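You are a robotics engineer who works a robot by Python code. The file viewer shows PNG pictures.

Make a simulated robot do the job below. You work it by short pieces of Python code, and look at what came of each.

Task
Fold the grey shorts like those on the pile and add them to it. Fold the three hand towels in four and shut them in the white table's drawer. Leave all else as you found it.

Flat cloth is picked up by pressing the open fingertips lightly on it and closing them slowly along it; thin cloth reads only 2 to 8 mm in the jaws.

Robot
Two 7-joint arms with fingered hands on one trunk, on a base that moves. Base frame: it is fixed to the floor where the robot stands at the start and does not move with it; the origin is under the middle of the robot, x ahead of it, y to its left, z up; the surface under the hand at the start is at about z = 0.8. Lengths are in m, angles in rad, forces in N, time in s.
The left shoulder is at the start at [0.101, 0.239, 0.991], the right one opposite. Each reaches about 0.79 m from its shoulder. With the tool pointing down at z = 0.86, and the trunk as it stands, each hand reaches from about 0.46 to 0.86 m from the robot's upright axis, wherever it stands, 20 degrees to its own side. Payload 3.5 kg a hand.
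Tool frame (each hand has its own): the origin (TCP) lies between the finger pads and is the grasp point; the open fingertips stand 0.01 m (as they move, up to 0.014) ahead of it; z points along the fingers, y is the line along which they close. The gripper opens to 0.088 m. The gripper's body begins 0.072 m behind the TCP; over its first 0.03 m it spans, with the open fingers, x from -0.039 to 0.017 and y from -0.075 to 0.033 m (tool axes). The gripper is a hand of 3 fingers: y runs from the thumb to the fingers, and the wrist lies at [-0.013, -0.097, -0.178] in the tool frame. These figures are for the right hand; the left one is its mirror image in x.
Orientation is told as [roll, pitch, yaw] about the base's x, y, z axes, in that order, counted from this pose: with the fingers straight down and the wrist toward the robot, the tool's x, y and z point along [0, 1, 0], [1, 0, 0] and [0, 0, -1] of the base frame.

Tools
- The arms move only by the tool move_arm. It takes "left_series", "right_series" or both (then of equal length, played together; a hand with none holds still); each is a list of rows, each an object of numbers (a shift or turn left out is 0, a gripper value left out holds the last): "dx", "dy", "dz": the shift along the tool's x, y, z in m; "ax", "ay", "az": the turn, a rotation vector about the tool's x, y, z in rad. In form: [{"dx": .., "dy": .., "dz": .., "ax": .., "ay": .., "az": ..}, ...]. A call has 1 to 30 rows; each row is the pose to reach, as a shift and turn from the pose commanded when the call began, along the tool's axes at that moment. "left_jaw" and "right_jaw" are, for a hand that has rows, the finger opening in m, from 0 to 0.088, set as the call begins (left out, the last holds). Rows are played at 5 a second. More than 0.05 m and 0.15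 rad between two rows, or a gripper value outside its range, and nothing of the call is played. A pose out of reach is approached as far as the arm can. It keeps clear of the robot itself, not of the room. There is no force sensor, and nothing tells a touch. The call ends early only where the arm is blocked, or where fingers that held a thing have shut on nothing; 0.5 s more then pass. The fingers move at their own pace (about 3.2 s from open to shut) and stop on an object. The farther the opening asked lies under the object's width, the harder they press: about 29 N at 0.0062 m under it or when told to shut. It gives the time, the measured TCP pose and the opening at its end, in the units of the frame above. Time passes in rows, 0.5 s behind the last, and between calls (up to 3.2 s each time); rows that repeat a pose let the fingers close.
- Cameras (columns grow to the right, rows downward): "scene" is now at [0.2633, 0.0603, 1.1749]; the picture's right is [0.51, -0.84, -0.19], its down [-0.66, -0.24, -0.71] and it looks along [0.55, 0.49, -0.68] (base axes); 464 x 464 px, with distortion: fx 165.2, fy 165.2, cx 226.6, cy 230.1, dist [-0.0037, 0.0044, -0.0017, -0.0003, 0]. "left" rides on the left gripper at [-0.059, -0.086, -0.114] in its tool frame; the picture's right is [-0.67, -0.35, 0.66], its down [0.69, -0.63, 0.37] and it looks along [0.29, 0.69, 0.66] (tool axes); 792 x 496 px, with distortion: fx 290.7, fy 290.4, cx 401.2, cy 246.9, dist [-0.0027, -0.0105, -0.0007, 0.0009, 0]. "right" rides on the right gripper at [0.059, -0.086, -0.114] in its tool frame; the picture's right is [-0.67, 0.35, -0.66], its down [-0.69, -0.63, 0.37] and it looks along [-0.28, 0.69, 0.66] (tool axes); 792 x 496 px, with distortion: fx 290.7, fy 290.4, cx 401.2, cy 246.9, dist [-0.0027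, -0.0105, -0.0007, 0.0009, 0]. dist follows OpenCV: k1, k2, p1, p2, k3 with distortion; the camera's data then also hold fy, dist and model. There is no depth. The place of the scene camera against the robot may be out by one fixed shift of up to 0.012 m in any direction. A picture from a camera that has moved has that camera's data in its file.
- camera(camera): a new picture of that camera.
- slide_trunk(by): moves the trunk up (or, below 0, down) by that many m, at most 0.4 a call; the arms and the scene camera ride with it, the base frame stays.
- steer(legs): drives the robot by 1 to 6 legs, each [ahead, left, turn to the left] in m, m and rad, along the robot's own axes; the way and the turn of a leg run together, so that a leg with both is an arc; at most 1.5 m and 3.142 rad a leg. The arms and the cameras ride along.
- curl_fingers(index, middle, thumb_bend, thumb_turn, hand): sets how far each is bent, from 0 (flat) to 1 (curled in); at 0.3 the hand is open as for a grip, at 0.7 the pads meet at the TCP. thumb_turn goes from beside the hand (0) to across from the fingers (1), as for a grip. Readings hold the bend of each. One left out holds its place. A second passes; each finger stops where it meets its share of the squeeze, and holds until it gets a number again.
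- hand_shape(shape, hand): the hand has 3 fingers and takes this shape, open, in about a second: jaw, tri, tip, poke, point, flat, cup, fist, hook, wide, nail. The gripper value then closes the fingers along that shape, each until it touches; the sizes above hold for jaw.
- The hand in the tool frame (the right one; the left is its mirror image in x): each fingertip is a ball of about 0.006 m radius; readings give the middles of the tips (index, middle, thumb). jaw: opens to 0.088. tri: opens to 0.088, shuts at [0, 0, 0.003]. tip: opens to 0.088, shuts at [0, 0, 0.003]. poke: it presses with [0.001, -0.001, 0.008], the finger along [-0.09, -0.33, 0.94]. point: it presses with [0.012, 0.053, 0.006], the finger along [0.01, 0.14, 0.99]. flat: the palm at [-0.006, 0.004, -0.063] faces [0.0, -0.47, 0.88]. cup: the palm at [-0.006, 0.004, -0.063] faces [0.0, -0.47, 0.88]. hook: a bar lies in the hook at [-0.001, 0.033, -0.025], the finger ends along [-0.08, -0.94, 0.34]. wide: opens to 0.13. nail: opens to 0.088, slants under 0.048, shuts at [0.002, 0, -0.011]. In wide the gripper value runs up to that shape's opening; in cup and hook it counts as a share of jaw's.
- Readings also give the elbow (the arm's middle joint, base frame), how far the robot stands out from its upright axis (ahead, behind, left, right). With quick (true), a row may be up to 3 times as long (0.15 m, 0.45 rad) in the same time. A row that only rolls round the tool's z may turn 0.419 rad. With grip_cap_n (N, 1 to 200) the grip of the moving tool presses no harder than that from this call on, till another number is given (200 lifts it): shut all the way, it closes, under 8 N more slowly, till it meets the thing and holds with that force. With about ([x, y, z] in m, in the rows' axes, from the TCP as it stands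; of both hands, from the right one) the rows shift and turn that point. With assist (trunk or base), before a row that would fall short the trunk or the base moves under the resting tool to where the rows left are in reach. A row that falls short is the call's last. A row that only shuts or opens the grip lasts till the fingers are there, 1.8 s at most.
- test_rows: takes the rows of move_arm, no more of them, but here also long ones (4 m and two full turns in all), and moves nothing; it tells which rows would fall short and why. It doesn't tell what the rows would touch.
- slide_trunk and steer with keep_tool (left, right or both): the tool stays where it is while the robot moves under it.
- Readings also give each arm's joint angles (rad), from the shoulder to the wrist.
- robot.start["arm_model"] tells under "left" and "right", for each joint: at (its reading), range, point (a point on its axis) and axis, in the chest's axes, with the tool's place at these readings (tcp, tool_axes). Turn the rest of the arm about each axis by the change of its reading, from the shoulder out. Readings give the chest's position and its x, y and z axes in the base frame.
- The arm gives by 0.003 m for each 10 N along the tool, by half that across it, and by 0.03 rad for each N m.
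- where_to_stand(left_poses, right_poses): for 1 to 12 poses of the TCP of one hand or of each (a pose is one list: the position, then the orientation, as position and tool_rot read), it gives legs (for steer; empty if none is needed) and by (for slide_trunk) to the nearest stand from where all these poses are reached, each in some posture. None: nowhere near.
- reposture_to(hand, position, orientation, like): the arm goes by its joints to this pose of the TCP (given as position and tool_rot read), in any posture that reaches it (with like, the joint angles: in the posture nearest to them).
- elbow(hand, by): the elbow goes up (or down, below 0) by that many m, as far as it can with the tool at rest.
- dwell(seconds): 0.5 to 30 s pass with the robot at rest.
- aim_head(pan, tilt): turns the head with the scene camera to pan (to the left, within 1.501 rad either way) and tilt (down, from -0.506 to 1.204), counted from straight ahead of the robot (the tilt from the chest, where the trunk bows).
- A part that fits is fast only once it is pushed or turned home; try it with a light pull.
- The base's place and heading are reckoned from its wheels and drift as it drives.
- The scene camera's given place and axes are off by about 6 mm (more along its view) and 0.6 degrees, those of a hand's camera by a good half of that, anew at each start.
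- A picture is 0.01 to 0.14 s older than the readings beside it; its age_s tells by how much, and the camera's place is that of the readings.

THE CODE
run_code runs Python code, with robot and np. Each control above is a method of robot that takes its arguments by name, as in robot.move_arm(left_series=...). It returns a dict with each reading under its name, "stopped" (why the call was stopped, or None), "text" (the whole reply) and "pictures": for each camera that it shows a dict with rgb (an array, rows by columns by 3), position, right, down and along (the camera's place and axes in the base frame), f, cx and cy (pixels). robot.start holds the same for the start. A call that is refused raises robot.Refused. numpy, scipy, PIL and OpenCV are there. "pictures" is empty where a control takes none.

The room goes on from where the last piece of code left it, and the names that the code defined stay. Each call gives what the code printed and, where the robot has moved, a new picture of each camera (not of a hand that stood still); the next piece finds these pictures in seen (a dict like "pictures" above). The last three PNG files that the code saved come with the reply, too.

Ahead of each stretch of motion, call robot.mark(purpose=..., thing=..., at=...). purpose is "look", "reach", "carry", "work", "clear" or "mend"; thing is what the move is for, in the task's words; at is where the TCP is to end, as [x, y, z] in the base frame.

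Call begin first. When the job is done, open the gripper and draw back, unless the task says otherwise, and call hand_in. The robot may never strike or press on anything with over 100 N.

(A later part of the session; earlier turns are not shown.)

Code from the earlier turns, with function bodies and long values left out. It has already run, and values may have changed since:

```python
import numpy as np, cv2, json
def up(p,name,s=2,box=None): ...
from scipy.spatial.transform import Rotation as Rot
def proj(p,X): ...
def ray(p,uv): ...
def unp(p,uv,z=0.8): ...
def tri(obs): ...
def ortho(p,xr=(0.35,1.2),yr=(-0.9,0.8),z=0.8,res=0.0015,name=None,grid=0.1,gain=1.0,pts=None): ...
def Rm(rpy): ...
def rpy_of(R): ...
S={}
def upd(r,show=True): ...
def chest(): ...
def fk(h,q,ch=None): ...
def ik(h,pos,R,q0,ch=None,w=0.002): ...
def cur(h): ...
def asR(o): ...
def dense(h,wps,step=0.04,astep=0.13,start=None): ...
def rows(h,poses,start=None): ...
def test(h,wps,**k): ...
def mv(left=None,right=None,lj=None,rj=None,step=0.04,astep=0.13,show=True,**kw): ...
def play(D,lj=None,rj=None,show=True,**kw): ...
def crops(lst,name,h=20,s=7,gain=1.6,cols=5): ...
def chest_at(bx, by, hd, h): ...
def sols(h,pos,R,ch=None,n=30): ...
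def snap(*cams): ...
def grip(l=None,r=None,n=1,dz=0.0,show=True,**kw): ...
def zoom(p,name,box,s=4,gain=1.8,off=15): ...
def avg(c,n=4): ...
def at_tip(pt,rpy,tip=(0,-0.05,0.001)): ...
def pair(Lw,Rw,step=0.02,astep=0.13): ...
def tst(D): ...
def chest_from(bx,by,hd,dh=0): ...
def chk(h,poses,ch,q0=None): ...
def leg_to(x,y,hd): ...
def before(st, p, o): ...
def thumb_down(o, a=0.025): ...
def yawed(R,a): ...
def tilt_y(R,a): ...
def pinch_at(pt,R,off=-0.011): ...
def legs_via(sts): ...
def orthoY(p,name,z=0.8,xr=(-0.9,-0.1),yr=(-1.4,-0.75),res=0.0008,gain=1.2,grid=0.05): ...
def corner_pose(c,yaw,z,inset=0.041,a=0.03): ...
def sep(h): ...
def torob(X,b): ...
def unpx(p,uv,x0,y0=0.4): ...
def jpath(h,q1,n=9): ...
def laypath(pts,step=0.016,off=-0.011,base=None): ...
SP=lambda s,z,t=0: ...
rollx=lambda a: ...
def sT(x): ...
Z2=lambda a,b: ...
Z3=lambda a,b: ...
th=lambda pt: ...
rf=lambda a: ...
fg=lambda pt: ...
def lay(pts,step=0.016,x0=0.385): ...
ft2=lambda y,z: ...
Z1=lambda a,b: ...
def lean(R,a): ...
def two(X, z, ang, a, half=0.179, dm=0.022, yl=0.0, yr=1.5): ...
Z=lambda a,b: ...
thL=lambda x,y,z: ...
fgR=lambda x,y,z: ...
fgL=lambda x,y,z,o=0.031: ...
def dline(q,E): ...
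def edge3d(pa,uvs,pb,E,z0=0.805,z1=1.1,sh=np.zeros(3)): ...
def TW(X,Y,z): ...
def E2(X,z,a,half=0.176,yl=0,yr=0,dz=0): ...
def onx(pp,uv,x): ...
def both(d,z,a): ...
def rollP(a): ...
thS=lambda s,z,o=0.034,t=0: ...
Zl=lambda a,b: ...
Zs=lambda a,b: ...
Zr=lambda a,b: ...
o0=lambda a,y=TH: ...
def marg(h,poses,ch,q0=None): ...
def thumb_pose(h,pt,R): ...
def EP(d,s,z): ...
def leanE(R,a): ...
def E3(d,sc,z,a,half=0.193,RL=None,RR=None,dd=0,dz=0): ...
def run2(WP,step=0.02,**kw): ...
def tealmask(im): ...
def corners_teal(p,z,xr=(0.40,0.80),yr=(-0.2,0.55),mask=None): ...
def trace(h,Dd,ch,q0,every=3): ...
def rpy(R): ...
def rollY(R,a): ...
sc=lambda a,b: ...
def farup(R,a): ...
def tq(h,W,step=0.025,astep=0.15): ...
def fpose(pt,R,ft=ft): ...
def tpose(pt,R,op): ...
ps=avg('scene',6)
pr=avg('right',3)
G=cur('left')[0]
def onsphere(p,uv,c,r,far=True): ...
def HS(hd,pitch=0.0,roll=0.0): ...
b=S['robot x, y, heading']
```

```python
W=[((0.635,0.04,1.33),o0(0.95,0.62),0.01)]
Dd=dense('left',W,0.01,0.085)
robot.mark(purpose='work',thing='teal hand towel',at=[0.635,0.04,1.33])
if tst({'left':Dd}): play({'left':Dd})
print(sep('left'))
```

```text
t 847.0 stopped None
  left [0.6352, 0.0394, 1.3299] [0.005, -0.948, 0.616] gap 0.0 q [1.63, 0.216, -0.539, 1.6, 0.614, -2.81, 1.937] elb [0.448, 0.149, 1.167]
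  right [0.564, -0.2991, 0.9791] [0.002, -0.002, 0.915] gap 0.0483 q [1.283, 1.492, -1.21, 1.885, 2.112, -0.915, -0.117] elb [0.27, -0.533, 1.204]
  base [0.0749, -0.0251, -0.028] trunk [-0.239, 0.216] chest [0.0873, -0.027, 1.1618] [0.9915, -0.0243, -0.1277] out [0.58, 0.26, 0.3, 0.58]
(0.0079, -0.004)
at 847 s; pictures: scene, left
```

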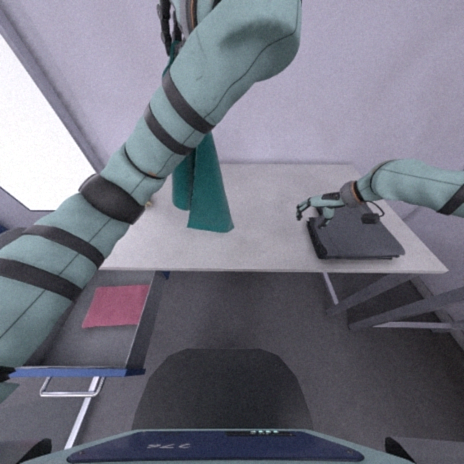

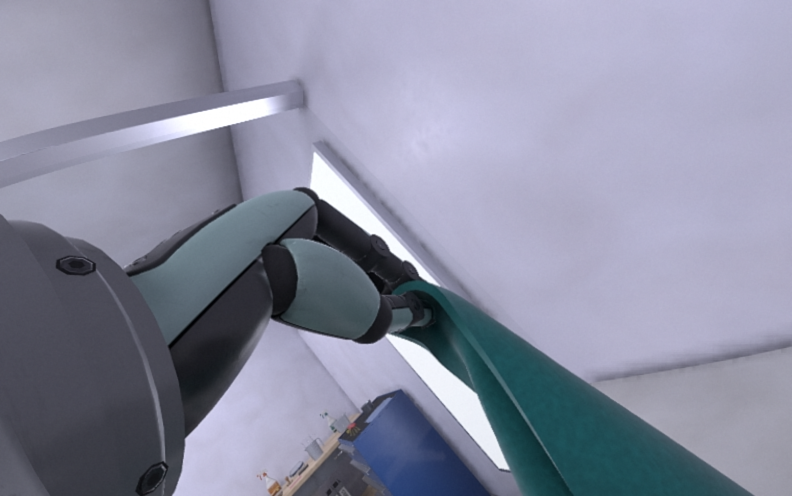

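```python
ps=avg('scene',4);pr=avg('right',3)
zoom(ps,'/tmp/s.png',(130,100,290,280),6,gain=1.8,off=10)
zoom(pr,'/tmp/r.png',(200,0,520,200),3.5,gain=1.6,off=0)
```

```text
at 849 s; pictures: s.png, r.png
```

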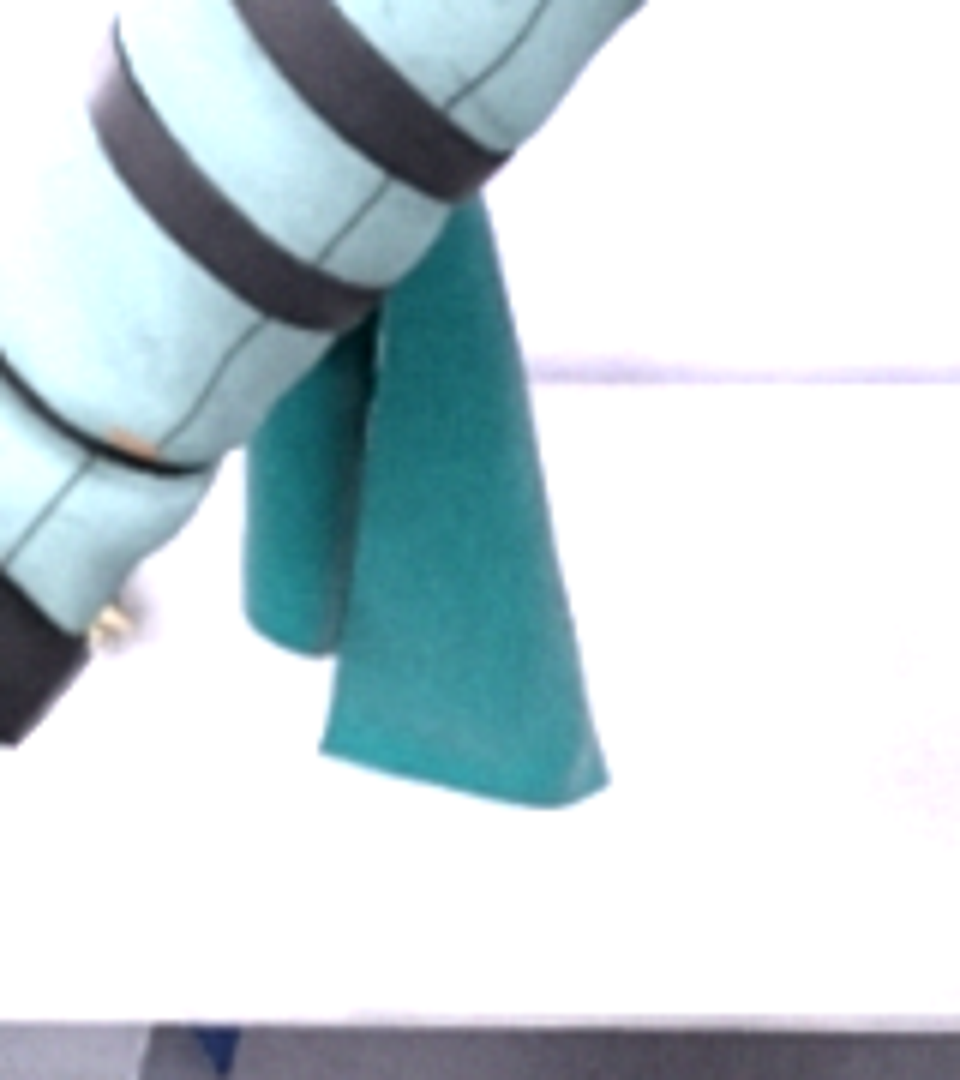

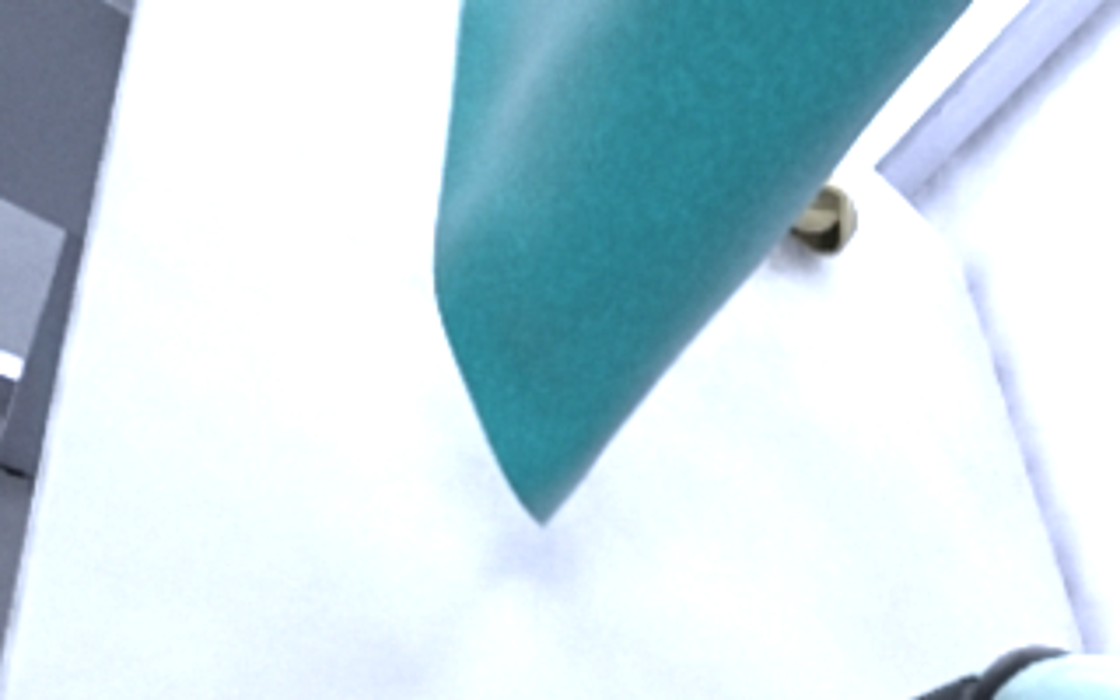

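```python
W=[((0.63,0.0,1.305),o0(0.95,0.55),0.012),((0.69,-0.01,1.245),o0(0.95,0.5),0.014),((0.76,0.01,1.17),o0(0.95,0.35),0.016),((0.795,0.07,1.10),o0(0.95,0.2),0.016)]
Dd=dense('left',W,0.015,0.085)
q=trace('left',Dd,None,S['left_joint angles'],4)
robot.mark(purpose='work',thing='teal hand towel',at=[0.795,0.07,1.10])
if tst({'left':Dd}): play({'left':Dd})
print(sep('left'))
ps=avg('scene',4);pr=avg('right',3)
zoom(ps,'/tmp/s.png',(130,120,290,290),6,gain=1.6,off=10)
zoom(pr,'/tmp/r.png',(160,0,520,220),3,gain=1.5,off=0)
```

```text
[0.634 0.03  1.324] 0.0 m0.07 [ 1.62  0.21 -0.56  1.6   0.61 -2.79  1.95] [0.45 0.15 1.16]
   [ 6.390e-01 -1.000e-03  1.296e+00] 0.0 m0.13 [ 1.6   0.18 -0.63  1.58  0.6  -2.73  1.99] [0.45 0.14 1.15]
   [ 0.673 -0.007  1.262] 0.0 m0.31 [ 1.59  0.25 -0.75  1.51  0.59 -2.55  2.03] [0.45 0.16 1.15]
   [ 0.71  -0.004  1.224] 0.0 m0.54 [ 1.57  0.33 -0.88  1.46  0.56 -2.32  2.04] [0.45 0.18 1.15]
   [0.75  0.007 1.181] 0.0 m0.83 [ 1.55  0.43 -1.02  1.42  0.49 -2.03  2.03] [0.45 0.21 1.15]
   [0.775 0.036 1.14 ] 0.0 m0.95 [ 1.5   0.55 -1.12  1.45  0.41 -1.79  2.04] [0.45 0.25 1.14]
   [0.795 0.07  1.1  ] 0.0 m0.94 [ 1.45  0.66 -1.21  1.46  0.3  -1.55  2.06] [0.44 0.28 1.14]
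min marg 0.07 maxerr 0.000
t 854.7 stopped None
  left [0.7945, 0.0701, 1.1003] [0.0, -0.951, 0.201] gap 0.0 q [1.452, 0.668, -1.218, 1.478, 0.316, -1.573, 2.072] elb [0.44, 0.288, 1.138]
  right [0.564, -0.2993, 0.9789] [0.003, -0.002, 0.915] gap 0.0483 q [1.279, 1.492, -1.21, 1.883, 2.112, -0.913, -0.122] elb [0.27, -0.533, 1.2049]
  base [0.0749, -0.0251, -0.028] trunk [-0.239, 0.216] chest [0.0873, -0.0264, 1.1626] [0.9916, -0.0244, -0.127] out [0.73, 0.26, 0.38, 0.58]
(0.0079, -0.004)
at 855 s; pictures: scene, left, s.png, r.png
```

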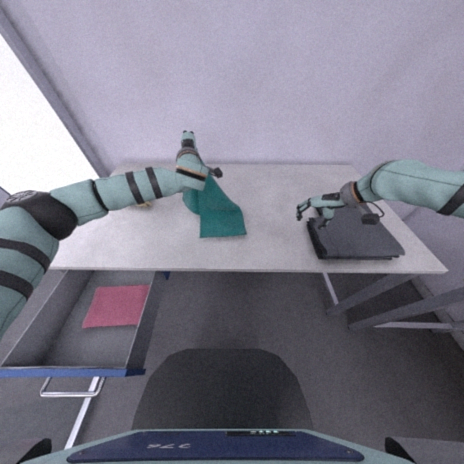

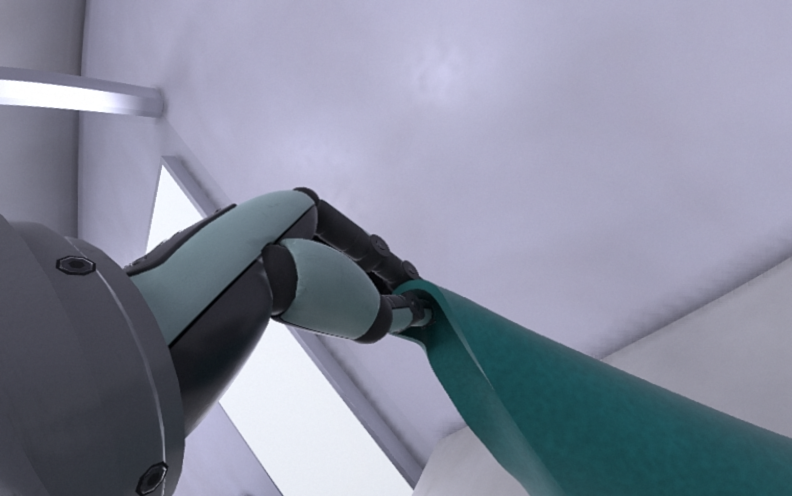

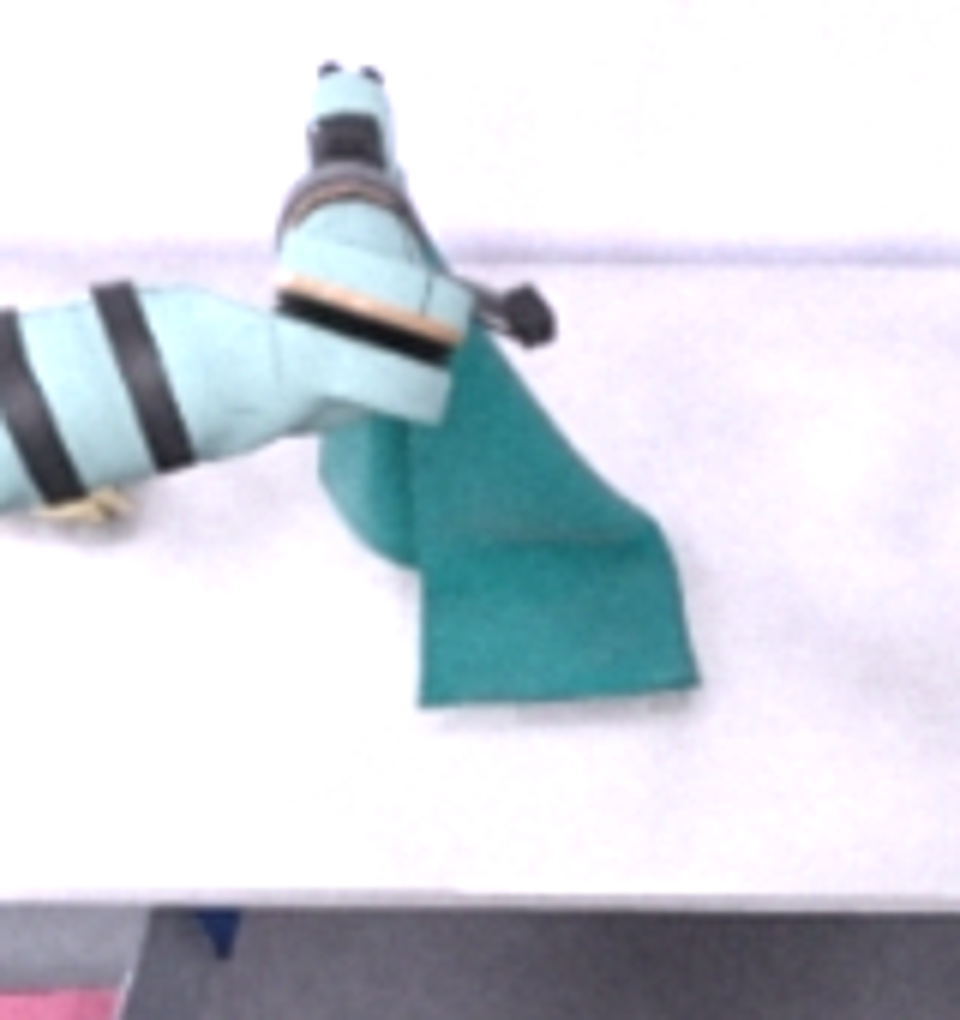

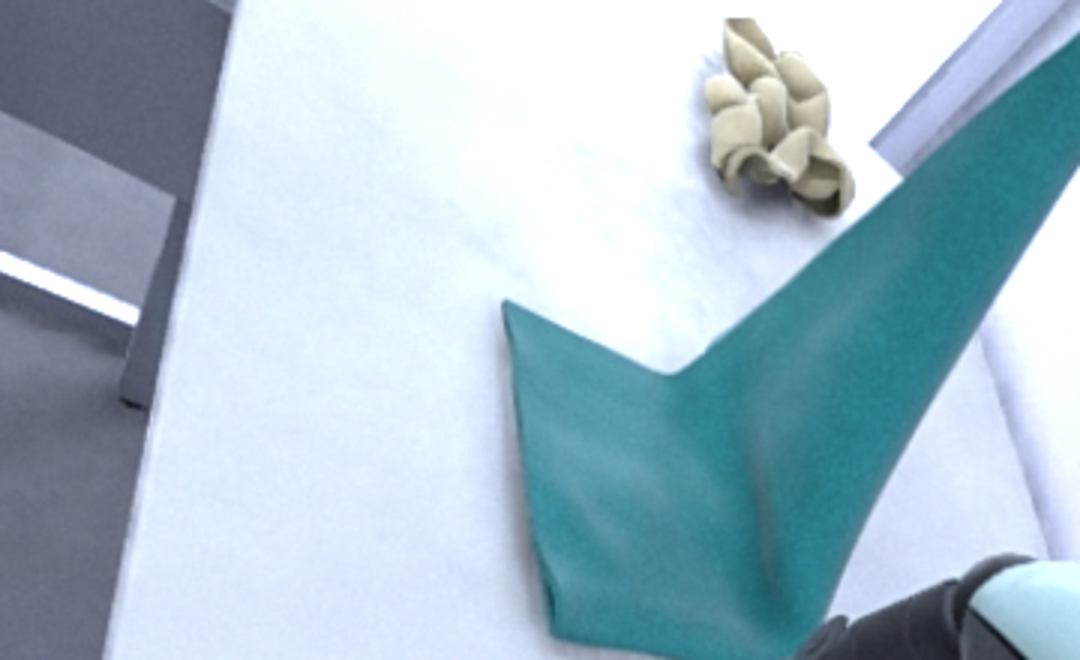

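```python
print(tri([(ps,(130+420/6-.5,120+707/6-.5)),(pr,(160+504/3-.5,299/3-.5))]))
print(tri([(ps,(130+700/6-.5,120+686/6-.5)),(pr,(160+553/3-.5,636/3-.5))]))
ortho(ps,(0.45,1.0),(-0.3,0.35),0.81,0.0008,'/tmp/o.png',grid=0.05)
ortho(pr,(0.45,1.0),(-0.3,0.35),0.81,0.0008,'/tmp/o2.png',grid=0.05)
```

```text
(array([0.6411, 0.0712, 0.8019]), [0.0041, 0.0041])
(array([ 0.6601, -0.125 ,  0.7963]), [0.0031, 0.0031])
at 855 s; pictures: o.png, o2.png
```

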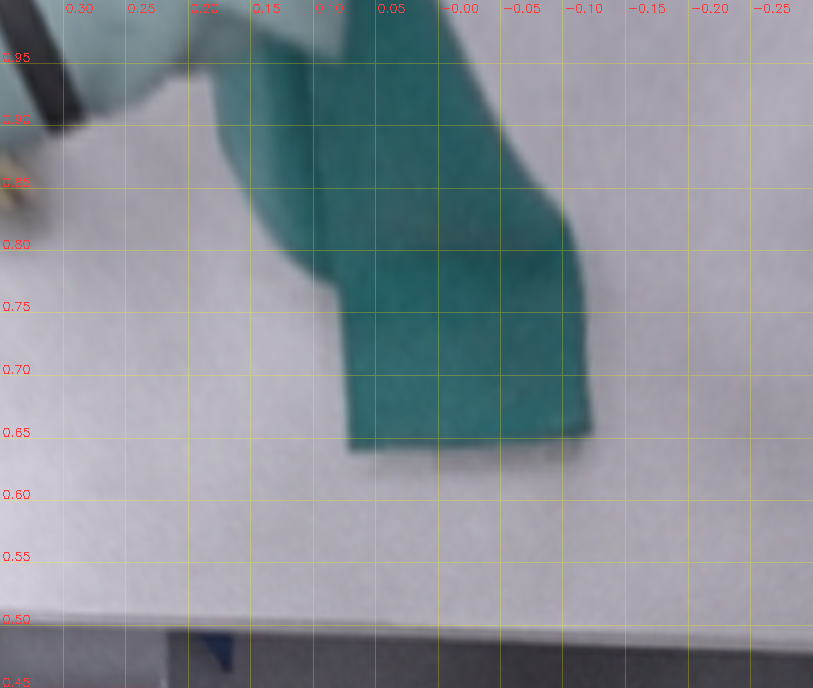

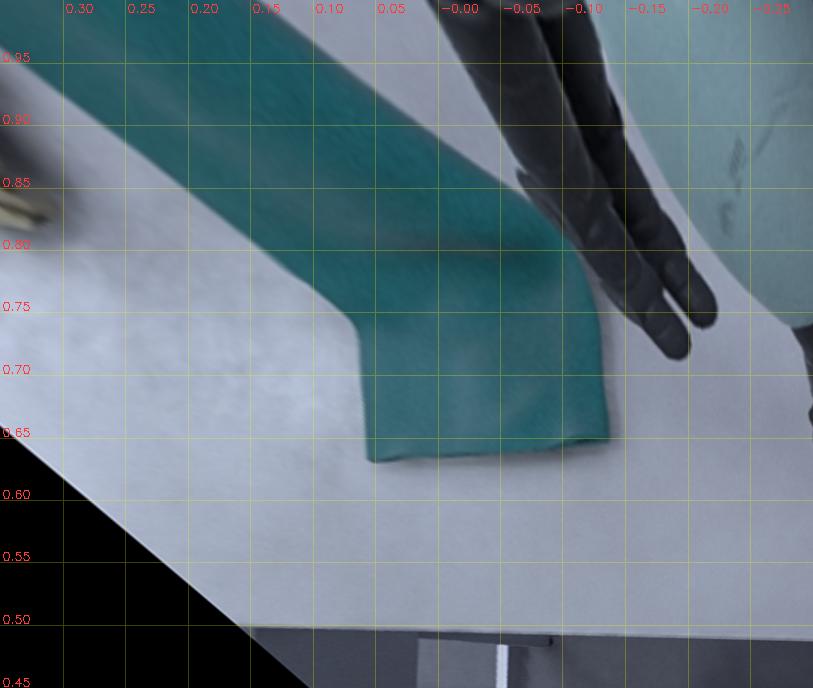

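```python
def CP(C,phi):
    a=np.array([np.cos(phi),np.sin(phi)]);b=np.array([np.sin(phi),-np.cos(phi)]);return np.array(C)+0.027*a+0.04*b
key=[((0.638,0.067),5,0.157,0.30,0.25,0.2),((0.60,0.035),25,0.23,0.25,0.52,0.1),((0.55,0.0),50,0.30,0.19,0.86,-0.05),((0.50,-0.03),70,0.35,0.14,1.12,-0.15),((0.462,-0.042),82,0.38,0.10,1.3,-0.2)]
ZT=0.8065
Lw=[];Rw=[]
for C,ph,rho,h,yr,yl in key:
    ph=np.radians(ph);pp=CP(C,ph);Gq=np.r_[np.array(C)+rho*np.array([np.cos(ph),np.sin(ph)]),0.8+h]
    Lw.append((Gq,o0(0.95,yl)));Rw.append(thumb_pose('right',(pp[0],pp[1],ZT),o0(0.35,yr)));print(pp.round(3),Gq.round(3))
p0,R0_=Rw[0]
W=[(p0+[-0.03,-0.10,0.09],o0(0.3,0.45),0.035),(p0+[0,-0.01,0.03],R0_,0.025),(p0+[0,0,0.01],R0_,0.012),(p0,R0_,0.006)]
Dd=dense('right',W,0.03,0.12)
q=trace('right',Dd,None,S['right_joint angles'],3)
q=trace('right',dense('right',Rw[1:],0.02,0.12,Rw[0]),None,q,3)
q=trace('left',dense('left',Lw[1:],0.03,0.12),None,S['left_joint angles'],4)
print(tst({'right':Dd}))
```

```text
[0.668 0.03 ] [0.794 0.081 1.1  ]
[0.641 0.01 ] [0.808 0.132 1.05 ]
[ 0.598 -0.005] [0.743 0.23  0.99 ]
[ 0.547 -0.018] [0.62  0.299 0.94 ]
[ 0.505 -0.021] [0.515 0.334 0.9  ]
   [ 0.577 -0.27   0.97 ] 0.0 m0.62 [ 1.3   1.41 -1.24  1.89  1.93 -0.83  0.05] [ 0.29 -0.53  1.19]
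   [ 0.615 -0.181  0.944] 0.0 m0.63 [ 1.27  1.15 -1.23  1.88  1.33 -0.79  0.69] [ 0.35 -0.49  1.15]
   [ 0.653 -0.093  0.919] 0.0 m0.77 [ 1.2   0.81 -1.15  1.74  0.89 -0.97  1.15] [ 0.39 -0.42  1.09]
   [ 0.677 -0.027  0.886] 0.0 m0.92 [ 1.17  0.52 -1.14  1.52  0.64 -1.08  1.37] [ 0.4  -0.34  1.04]
   [0.695 0.027 0.85 ] 0.0 m0.66 [ 1.18  0.26 -1.16  1.22  0.45 -1.1   1.51] [ 0.4  -0.27  1.02]
   [0.695 0.037 0.825] 0.0 m0.60 [ 1.17  0.2  -1.19  1.12  0.38 -1.03  1.53] [ 0.4  -0.25  1.01]
   [0.695 0.037 0.82 ] 0.0 m0.60 [ 1.16  0.19 -1.19  1.1   0.37 -1.01  1.53] [ 0.4  -0.25  1.01]
min marg 0.60 maxerr 0.000
   [0.685 0.032 0.82 ] 0.0 m0.66 [ 1.16  0.26 -1.22  1.19  0.39 -0.95  1.47] [ 0.4  -0.27  1.01]
   [0.649 0.022 0.82 ] 0.0 m0.85 [ 1.18  0.45 -1.34  1.39  0.45 -0.69  1.28] [ 0.4  -0.32  1.03]
   [0.597 0.013 0.82 ] 0.0 m0.97 [ 1.26  0.6  -1.52  1.54  0.49 -0.38  1.09] [ 0.41 -0.36  1.07]
   [0.544 0.007 0.82 ] 0.0 m0.85 [ 1.33  0.68 -1.66  1.67  0.46 -0.18  0.98] [ 0.41 -0.37  1.09]
   [0.513 0.006 0.82 ] 0.0 m0.79 [ 1.37  0.7  -1.73  1.73  0.43 -0.1   0.94] [ 0.41 -0.38  1.1 ]
min marg 0.66 maxerr 0.000
   [0.799 0.091 1.084] 0.0 m0.91 [ 1.42  0.73 -1.26  1.48  0.25 -1.46  2.09] [0.43 0.3  1.14]
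   [0.782 0.171 1.026] 0.0 m0.78 [ 1.29  0.98 -1.34  1.61 -0.01 -1.18  2.22] [0.39 0.38 1.13]
   [0.718 0.244 0.98 ] 0.0 m0.55 [ 1.1   1.25 -1.38  1.8  -0.34 -1.04  2.45] [0.33 0.45 1.13]
   [0.62  0.299 0.94 ] 0.0 m0.24 [ 0.86  1.49 -1.42  2.   -0.69 -1.1   2.76] [0.26 0.49 1.15]
   [0.515 0.334 0.9  ] 0.0 m0.05 [ 0.25  1.59 -1.07  2.08 -1.03 -1.18  2.95] [0.18 0.51 1.14]
min marg 0.05 maxerr 0.000
True
at 856 s; pictures: scene
```

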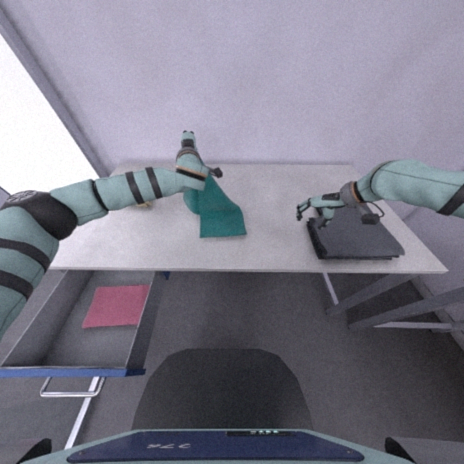

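```python
p,R=cur('left')
for s in sols('left',p,R,n=30): 
    if s[1][5]<0 and abs(s[1][4])<1.7: print(s)
q0,e,a=ik('left',p,R,np.array([0.9,0.6,-0.2,1.5,0.9,-1.0,1.0]));print(q0.round(2),fk('left',q0)[2][3].round(2))
Ld=dense('left',Lw[1:],0.03,0.12)
q=trace('left',Ld,None,q0,4)
print(tq('left',Lw[1:]))
```

```text
(0.89, [1.19, 0.49, -0.77, 1.45, 0.02, -1.44, 1.69], [0.42, 0.26, 1.06])
(0.74, [1.08, 0.33, -0.53, 1.44, -0.17, -1.32, 1.45], [0.41, 0.23, 1.02])
(0.62, [1.03, 0.22, -0.38, 1.44, -0.28, -1.23, 1.29], [0.4, 0.21, 1.0])
(0.48, [0.99, 0.08, -0.21, 1.44, -0.41, -1.11, 1.11], [0.38, 0.17, 0.98])
(0.39, [0.97, -0.01, -0.11, 1.44, -0.48, -1.04, 1.0], [0.38, 0.15, 0.98])
[ 1.08  0.33 -0.52  1.44 -0.17 -1.32  1.44] [0.41 0.23 1.02]
   [0.799 0.091 1.084] 0.0 m0.80 [ 1.03  0.4  -0.53  1.46 -0.16 -1.23  1.44] [0.4  0.26 1.01]
   [0.782 0.171 1.026] 0.0 m0.92 [ 0.82  0.66 -0.54  1.59 -0.17 -0.92  1.47] [0.36 0.34 0.99]
   [0.718 0.244 0.98 ] 0.0 m0.73 [ 0.51  0.88 -0.45  1.78 -0.29 -0.65  1.55] [0.27 0.42 0.99]
   [0.62  0.299 0.94 ] 0.0 m0.55 [ 0.06  0.94 -0.19  1.96 -0.58 -0.36  1.65] [0.16 0.45 0.97]
   [0.515 0.334 0.9  ] 0.0 m0.46 [-0.34  0.66  0.15  2.05 -0.85  0.11  1.49] [0.03 0.4  0.94]
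min marg 0.46 maxerr 0.000
(21, 'every row is in reach')
at 856 s; pictures: scene
```

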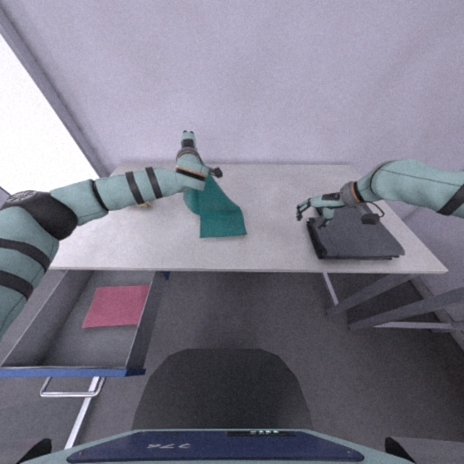

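```python
robot.mark(purpose='reach',thing='teal hand towel',at=p0.round(3).tolist())
upd(robot.elbow(hand='left',by=-0.10),False);print(S['left_joint angles'])
Dd=dense('right',W,0.03,0.12)
play({'right':Dd})
pr=avg('right',2);ps=avg('scene',3)
zoom(pr,'/tmp/r.png',(150,100,650,496),2.2,gain=1.4,off=0)
```

```text
[1.154, 0.449, -0.696, 1.466, -0.026, -1.424, 1.613]
t 861.3 stopped None
  left [0.7934, 0.0712, 1.1004] [-0.002, -0.951, 0.203] gap 0.0 q [1.155, 0.45, -0.7, 1.466, -0.028, -1.426, 1.618] elb [0.42, 0.258, 1.044]
  right [0.6947, 0.038, 0.8226] [0.0, -0.347, 0.25] gap 0.0476 q [1.182, 0.215, -1.218, 1.138, 0.394, -1.038, 1.567] elb [0.4, -0.25, 1.019]
  base [0.0749, -0.0251, -0.028] trunk [-0.239, 0.216] chest [0.086, -0.0252, 1.1619] [0.9917, -0.0245, -0.1265] out [0.73, 0.26, 0.37, 0.31]
at 862 s; pictures: scene, right, r.png
```

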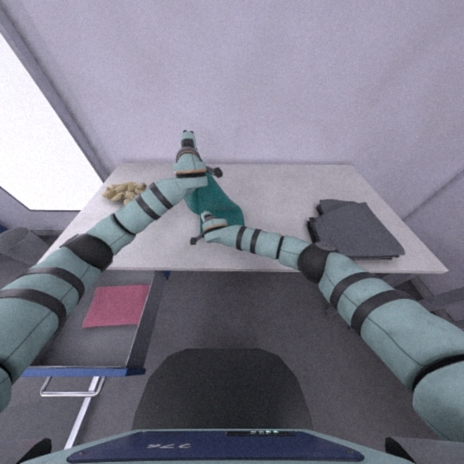

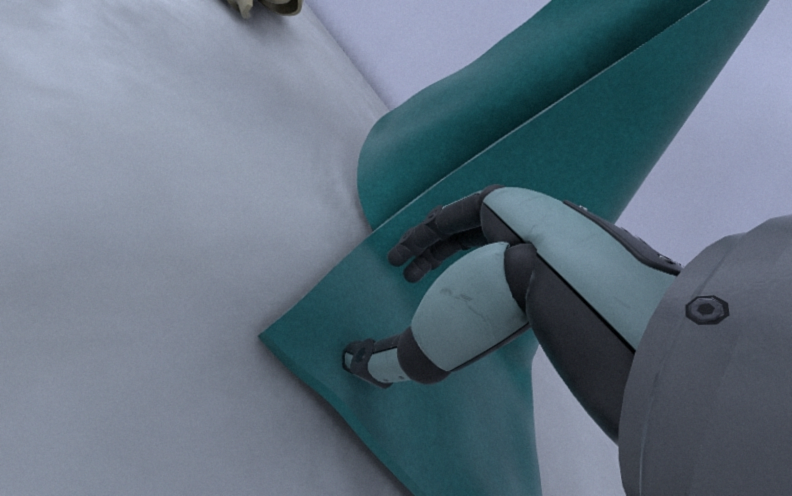

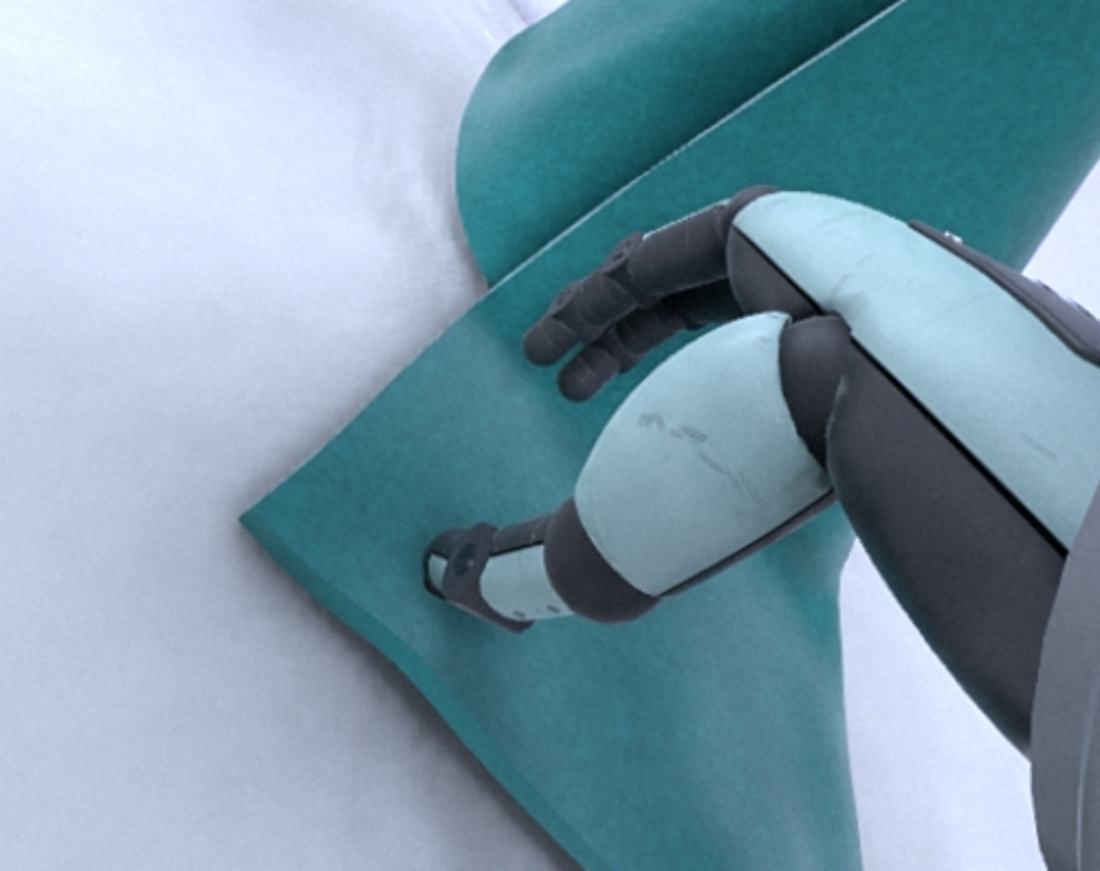

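```python
Rw2=[(p+[0,0,0.0022],R) for p,R in Rw[1:]]
D=pair(Lw[1:],Rw2,0.02,0.1)
robot.mark(purpose='work',thing='teal hand towel',at=Rw2[-1][0].round(3).tolist())
if tst(D): play(D)
pr=avg('right',2);ps=avg('scene',3)
zoom(pr,'/tmp/r.png',(100,60,650,496),2,gain=1.4,off=0)
zoom(ps,'/tmp/s.png',(60,150,280,330),5,gain=1.5,off=5)
```

```text
t 868.0 stopped None
  left [0.5156, 0.3328, 0.8998] [-0.01, -0.944, -0.188] gap 0.0 q [-0.314, 1.182, -0.22, 2.07, -1.368, -0.576, 2.642] elb [0.081, 0.491, 1.047]
  right [0.5145, 0.0062, 0.8227] [-0.009, -0.339, 1.304] gap 0.0495 q [1.384, 0.712, -1.738, 1.74, 0.435, -0.113, 0.944] elb [0.411, -0.377, 1.11]
  base [0.0749, -0.0251, -0.028] trunk [-0.239, 0.216] chest [0.0851, -0.0244, 1.1629] [0.9919, -0.0246, -0.1249] out [0.47, 0.26, 0.59, 0.41]
at 868 s; pictures: scene, right, left, r.png, s.png
```

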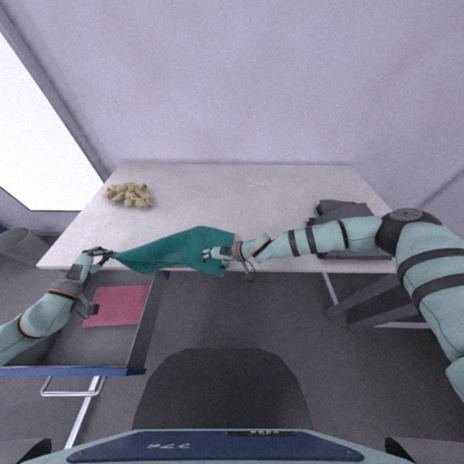

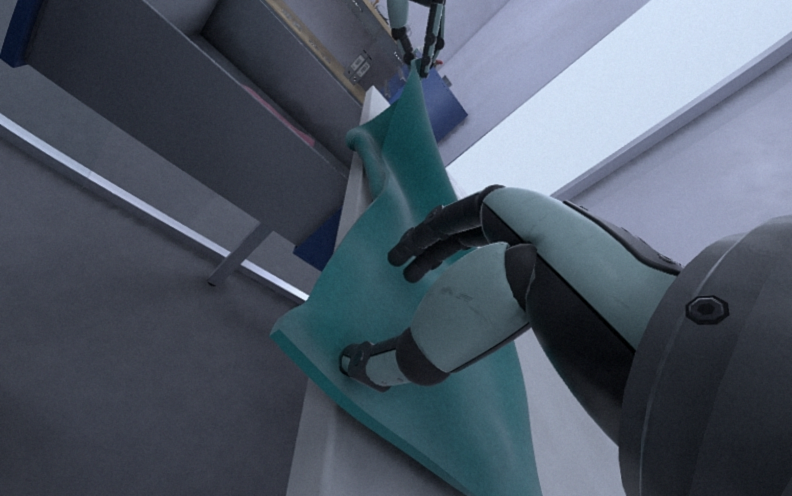

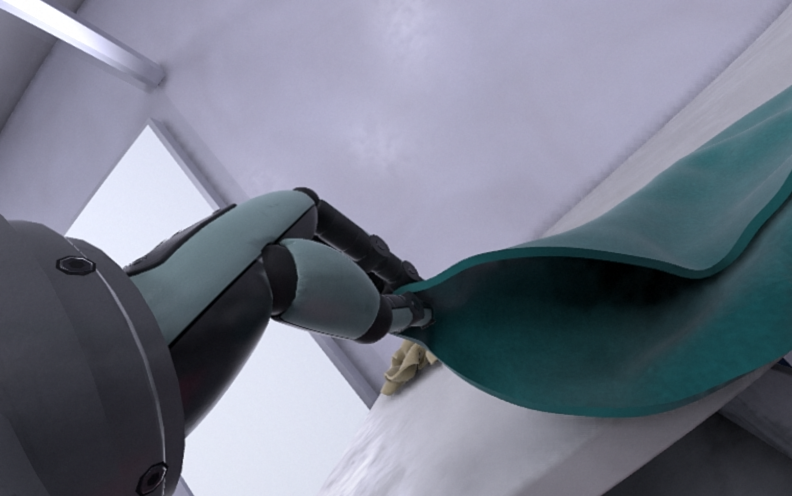

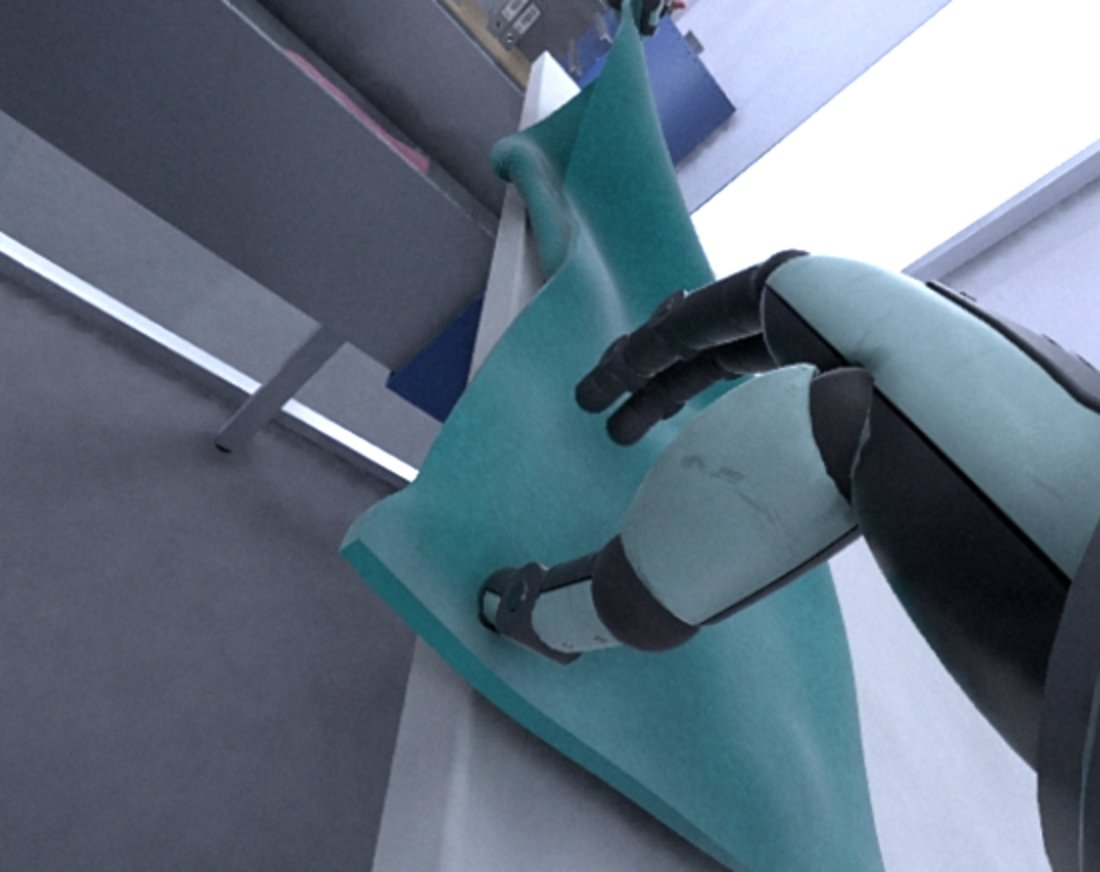

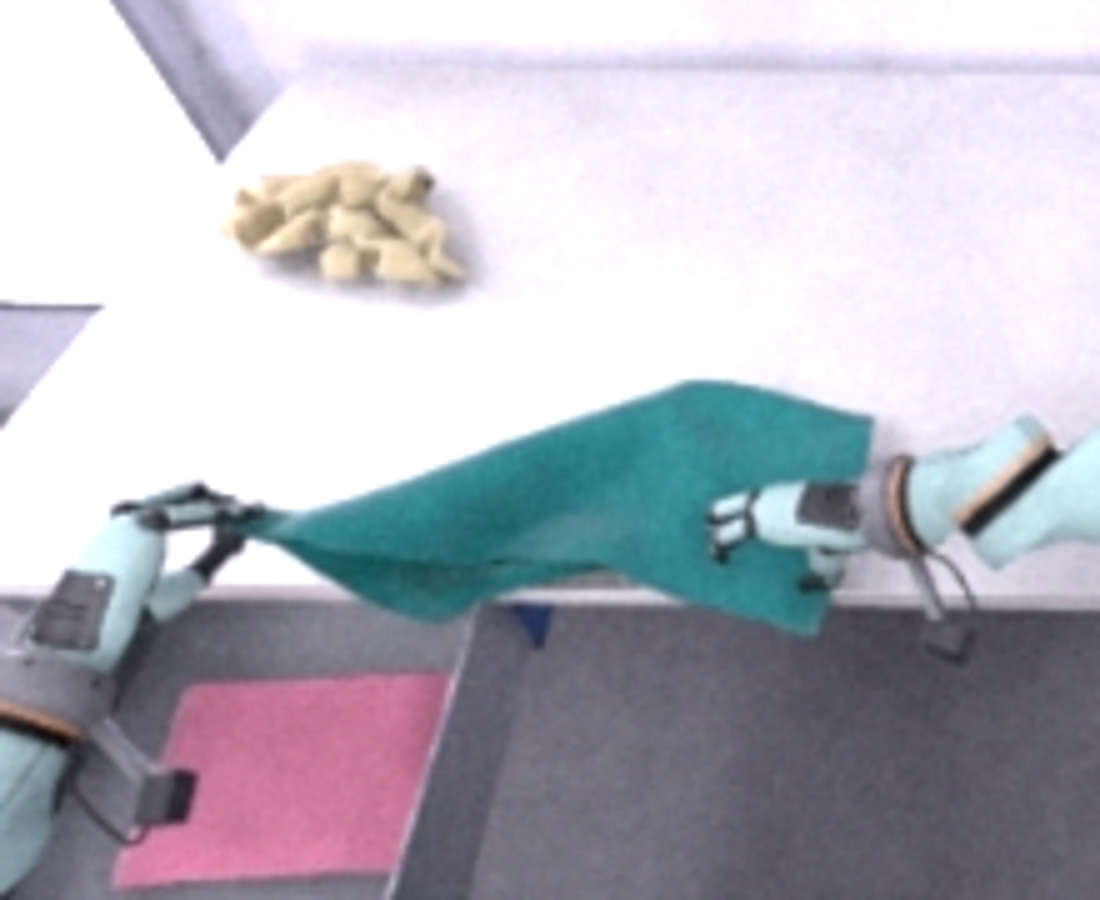

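```python
cR=tri([(pr,(270,334.5)),(ps,(60+817/5-.5,150+636/5-.5))]);print(cR)
print(unp(pr,(270,334.5),0.80),unp(pr,(100+412/2,60+482/2),0.803),unp(pr,(100+415/2,60+630/2),0.803))
robot.mark(purpose='reach',thing='teal hand towel',at=[0.49,-0.02,0.81])
upd(robot.elbow(hand='left',by=-0.06),False);print(S['left_joint angles'])
p,R=cur('right')
play({'right':dense('right',[(p+[0,0,0.02],R,0.01),((0.505,-0.03,0.875),o0(0.6,0.7),0.02)],0.02,0.14)},rj=0.055,show=False)
upd(robot.steer(legs=[[-0.035,0,0]],keep_tool='both'))
```

```text
(array([ 0.4701, -0.0217,  0.7969]), [0.0019, 0.0019])
[[ 0.4667 -0.0244  0.8   ]] [[ 0.4769 -0.0037  0.803 ]] [[ 0.4845 -0.036   0.803 ]]
[-0.354, 0.888, 0.003, 2.068, -1.7, -0.222, 2.625]
  OFF right [-0.0005 -0.0003 -0.004 ] 0.013
t 872.6 stopped None
  left [0.5147, 0.3342, 0.899] [-0.009, -0.949, -0.189] gap 0.0 q [-0.227, 0.82, 0.009, 1.988, -1.662, -0.106, 2.498] elb [0.037, 0.436, 0.959]
  right [0.5043, -0.0292, 0.8705] [0.014, -0.609, 0.693] gap 0.0529 q [0.724, 0.723, -1.072, 2.04, 0.063, -0.775, 1.286] elb [0.268, -0.425, 0.971]
  base [0.0407, -0.0233, -0.023] trunk [-0.238, 0.217] chest [0.0503, -0.0238, 1.1613] [0.9916, -0.0226, -0.1277] out [0.51, 0.26, 0.53, 0.46]
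at 873 s; pictures: scene, right
```

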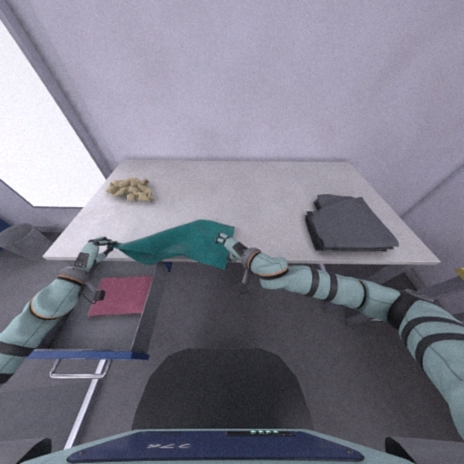

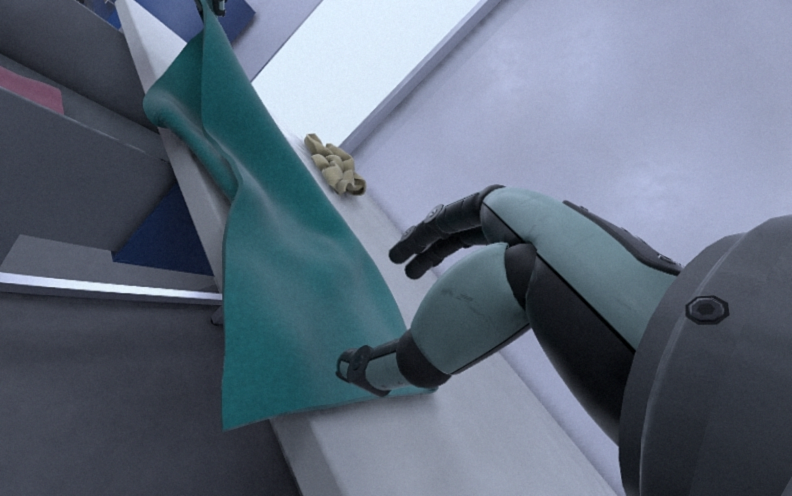

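```python
pr=avg('right',2);ps=avg('scene',4)
zoom(ps,'/tmp/s.png',(190,235,250,285),16,gain=1.6,off=5)
for z in (0.795,0.80,0.803): print(unp(pr,(222.5,431),z),unp(pr,(224,300),z),unp(pr,(300,412),z))
print('edge',unp(pr,(311,425),0.80),unp(pr,(333,490),0.80))
Rr_=o0(1.0,0.3)
W=[tpose((0.452,-0.03,0.815),o0(0.85,0.45),0.055)+(0.02,),tpose((0.452,-0.022,0.778),Rr_,0.055)+(0.015,),tpose((0.484,-0.01,0.781),Rr_,0.055)+(0.01,),tpose((0.486,-0.01,0.802),Rr_,0.055)+(0.008,)]
Dd=dense('right',W,0.02,0.12)
q=trace('right',Dd,None,S['right_joint angles'],3);print(tst({'right':Dd}))
```

```text
[[ 0.4559 -0.0377  0.795 ]] [[0.482  0.0314 0.795 ]] [[ 0.4989 -0.0433  0.795 ]]
[[ 0.452  -0.0391  0.8   ]] [[0.477  0.0271 0.8   ]] [[ 0.4932 -0.0445  0.8   ]]
[[ 0.4497 -0.04    0.803 ]] [[0.474  0.0245 0.803 ]] [[ 0.4897 -0.0452  0.803 ]]
edge [[ 0.4962 -0.0526  0.8   ]] [[ 0.4909 -0.0818  0.8   ]]
   [ 0.493 -0.027  0.861] 0.0 m0.48 [ 0.58  0.63 -1.03  2.03 -0.17 -0.8   1.34] [ 0.24 -0.41  0.93]
   [ 0.469 -0.02   0.831] 0.0 m0.61 [ 0.3   0.41 -1.01  1.9  -0.9  -0.83  1.68] [ 0.15 -0.36  0.88]
   [ 0.475 -0.014  0.808] 0.0 m0.72 [ 0.28  0.32 -1.04  1.71 -1.2  -0.93  1.98] [ 0.15 -0.33  0.87]
   [ 0.499 -0.005  0.811] 0.0 m0.68 [ 0.34  0.28 -1.02  1.64 -1.18 -0.91  1.97] [ 0.17 -0.32  0.87]
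   [ 0.501 -0.005  0.832] 0.0 m0.69 [ 0.34  0.29 -1.    1.72 -1.1  -0.9   1.87] [ 0.17 -0.32  0.87]
min marg 0.48 maxerr 0.000
True
at 873 s; pictures: scene, s.png
```

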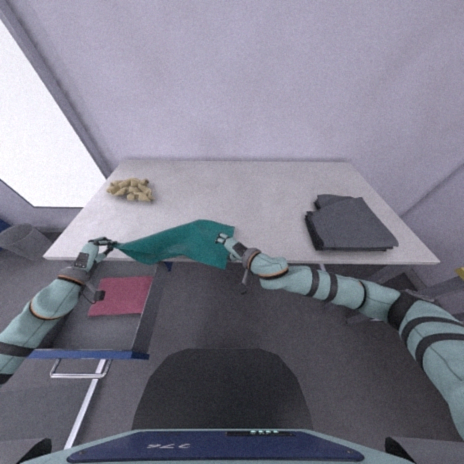

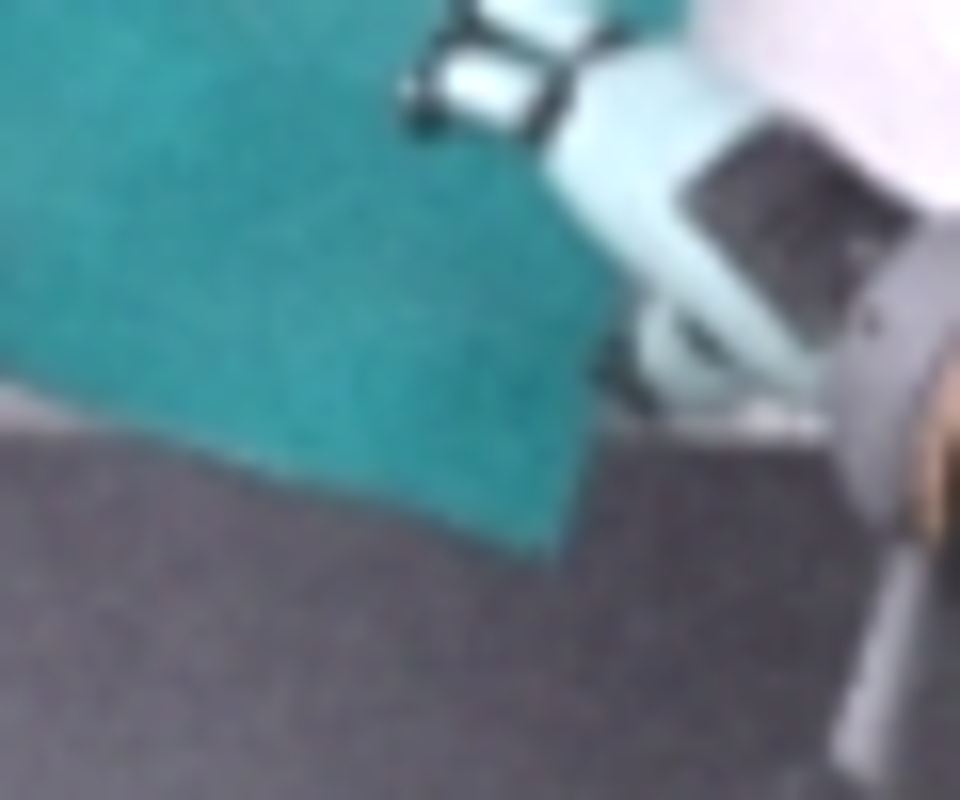

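```python
c=tri([(pr,(222.5,431)),(ps,(190+556/16-.5,235+562/16-.5))]);print(c)
for z in (0.77,0.78,0.79): print(unp(pr,(222.5,431),z),unp(ps,(190+556/16-.5,235+562/16-.5),z))
```

```text
(array([ 0.4815, -0.0266,  0.7601]), [0.0021, 0.0021])
[[ 0.4756 -0.0307  0.77  ]] [[ 0.4749 -0.0251  0.77  ]]
[[ 0.4677 -0.0335  0.78  ]] [[ 0.47   -0.0252  0.78  ]]
[[ 0.4599 -0.0363  0.79  ]] [[ 0.4651 -0.0252  0.79  ]]
at 873 s; pictures: none, as the robot has not moved
```

```python
Rr_=o0(1.0,0.3)
W=[tpose((0.446,-0.035,0.815),o0(0.85,0.45),0.055)+(0.02,),tpose((0.446,-0.028,0.762),Rr_,0.055)+(0.017,),tpose((0.481,-0.018,0.766),Rr_,0.055)+(0.01,),tpose((0.482,-0.018,0.802),Rr_,0.055)+(0.009,)]
Dd=dense('right',W,0.02,0.12)
if tst({'right':Dd}): play({'right':Dd})
pr=avg('right',2)
zoom(pr,'/tmp/r.png',(150,150,550,450),3,gain=1.6,off=0)
```

```text
t 876.1 stopped None
  left [0.5135, 0.3346, 0.8994] [-0.009, -0.951, -0.189] gap 0.0 q [-0.227, 0.82, 0.007, 1.988, -1.662, -0.108, 2.501] elb [0.037, 0.437, 0.959]
  right [0.4962, -0.0129, 0.832] [-0.005, -1.0, 0.305] gap 0.0531 q [0.232, 0.251, -0.895, 1.754, -1.21, -0.757, 1.791] elb [0.135, -0.316, 0.8631]
  base [0.0407, -0.0233, -0.023] trunk [-0.238, 0.217] chest [0.0486, -0.0232, 1.1615] [0.9918, -0.0226, -0.126] out [0.49, 0.26, 0.53, 0.36]
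at 876 s; pictures: scene, right, r.png
```

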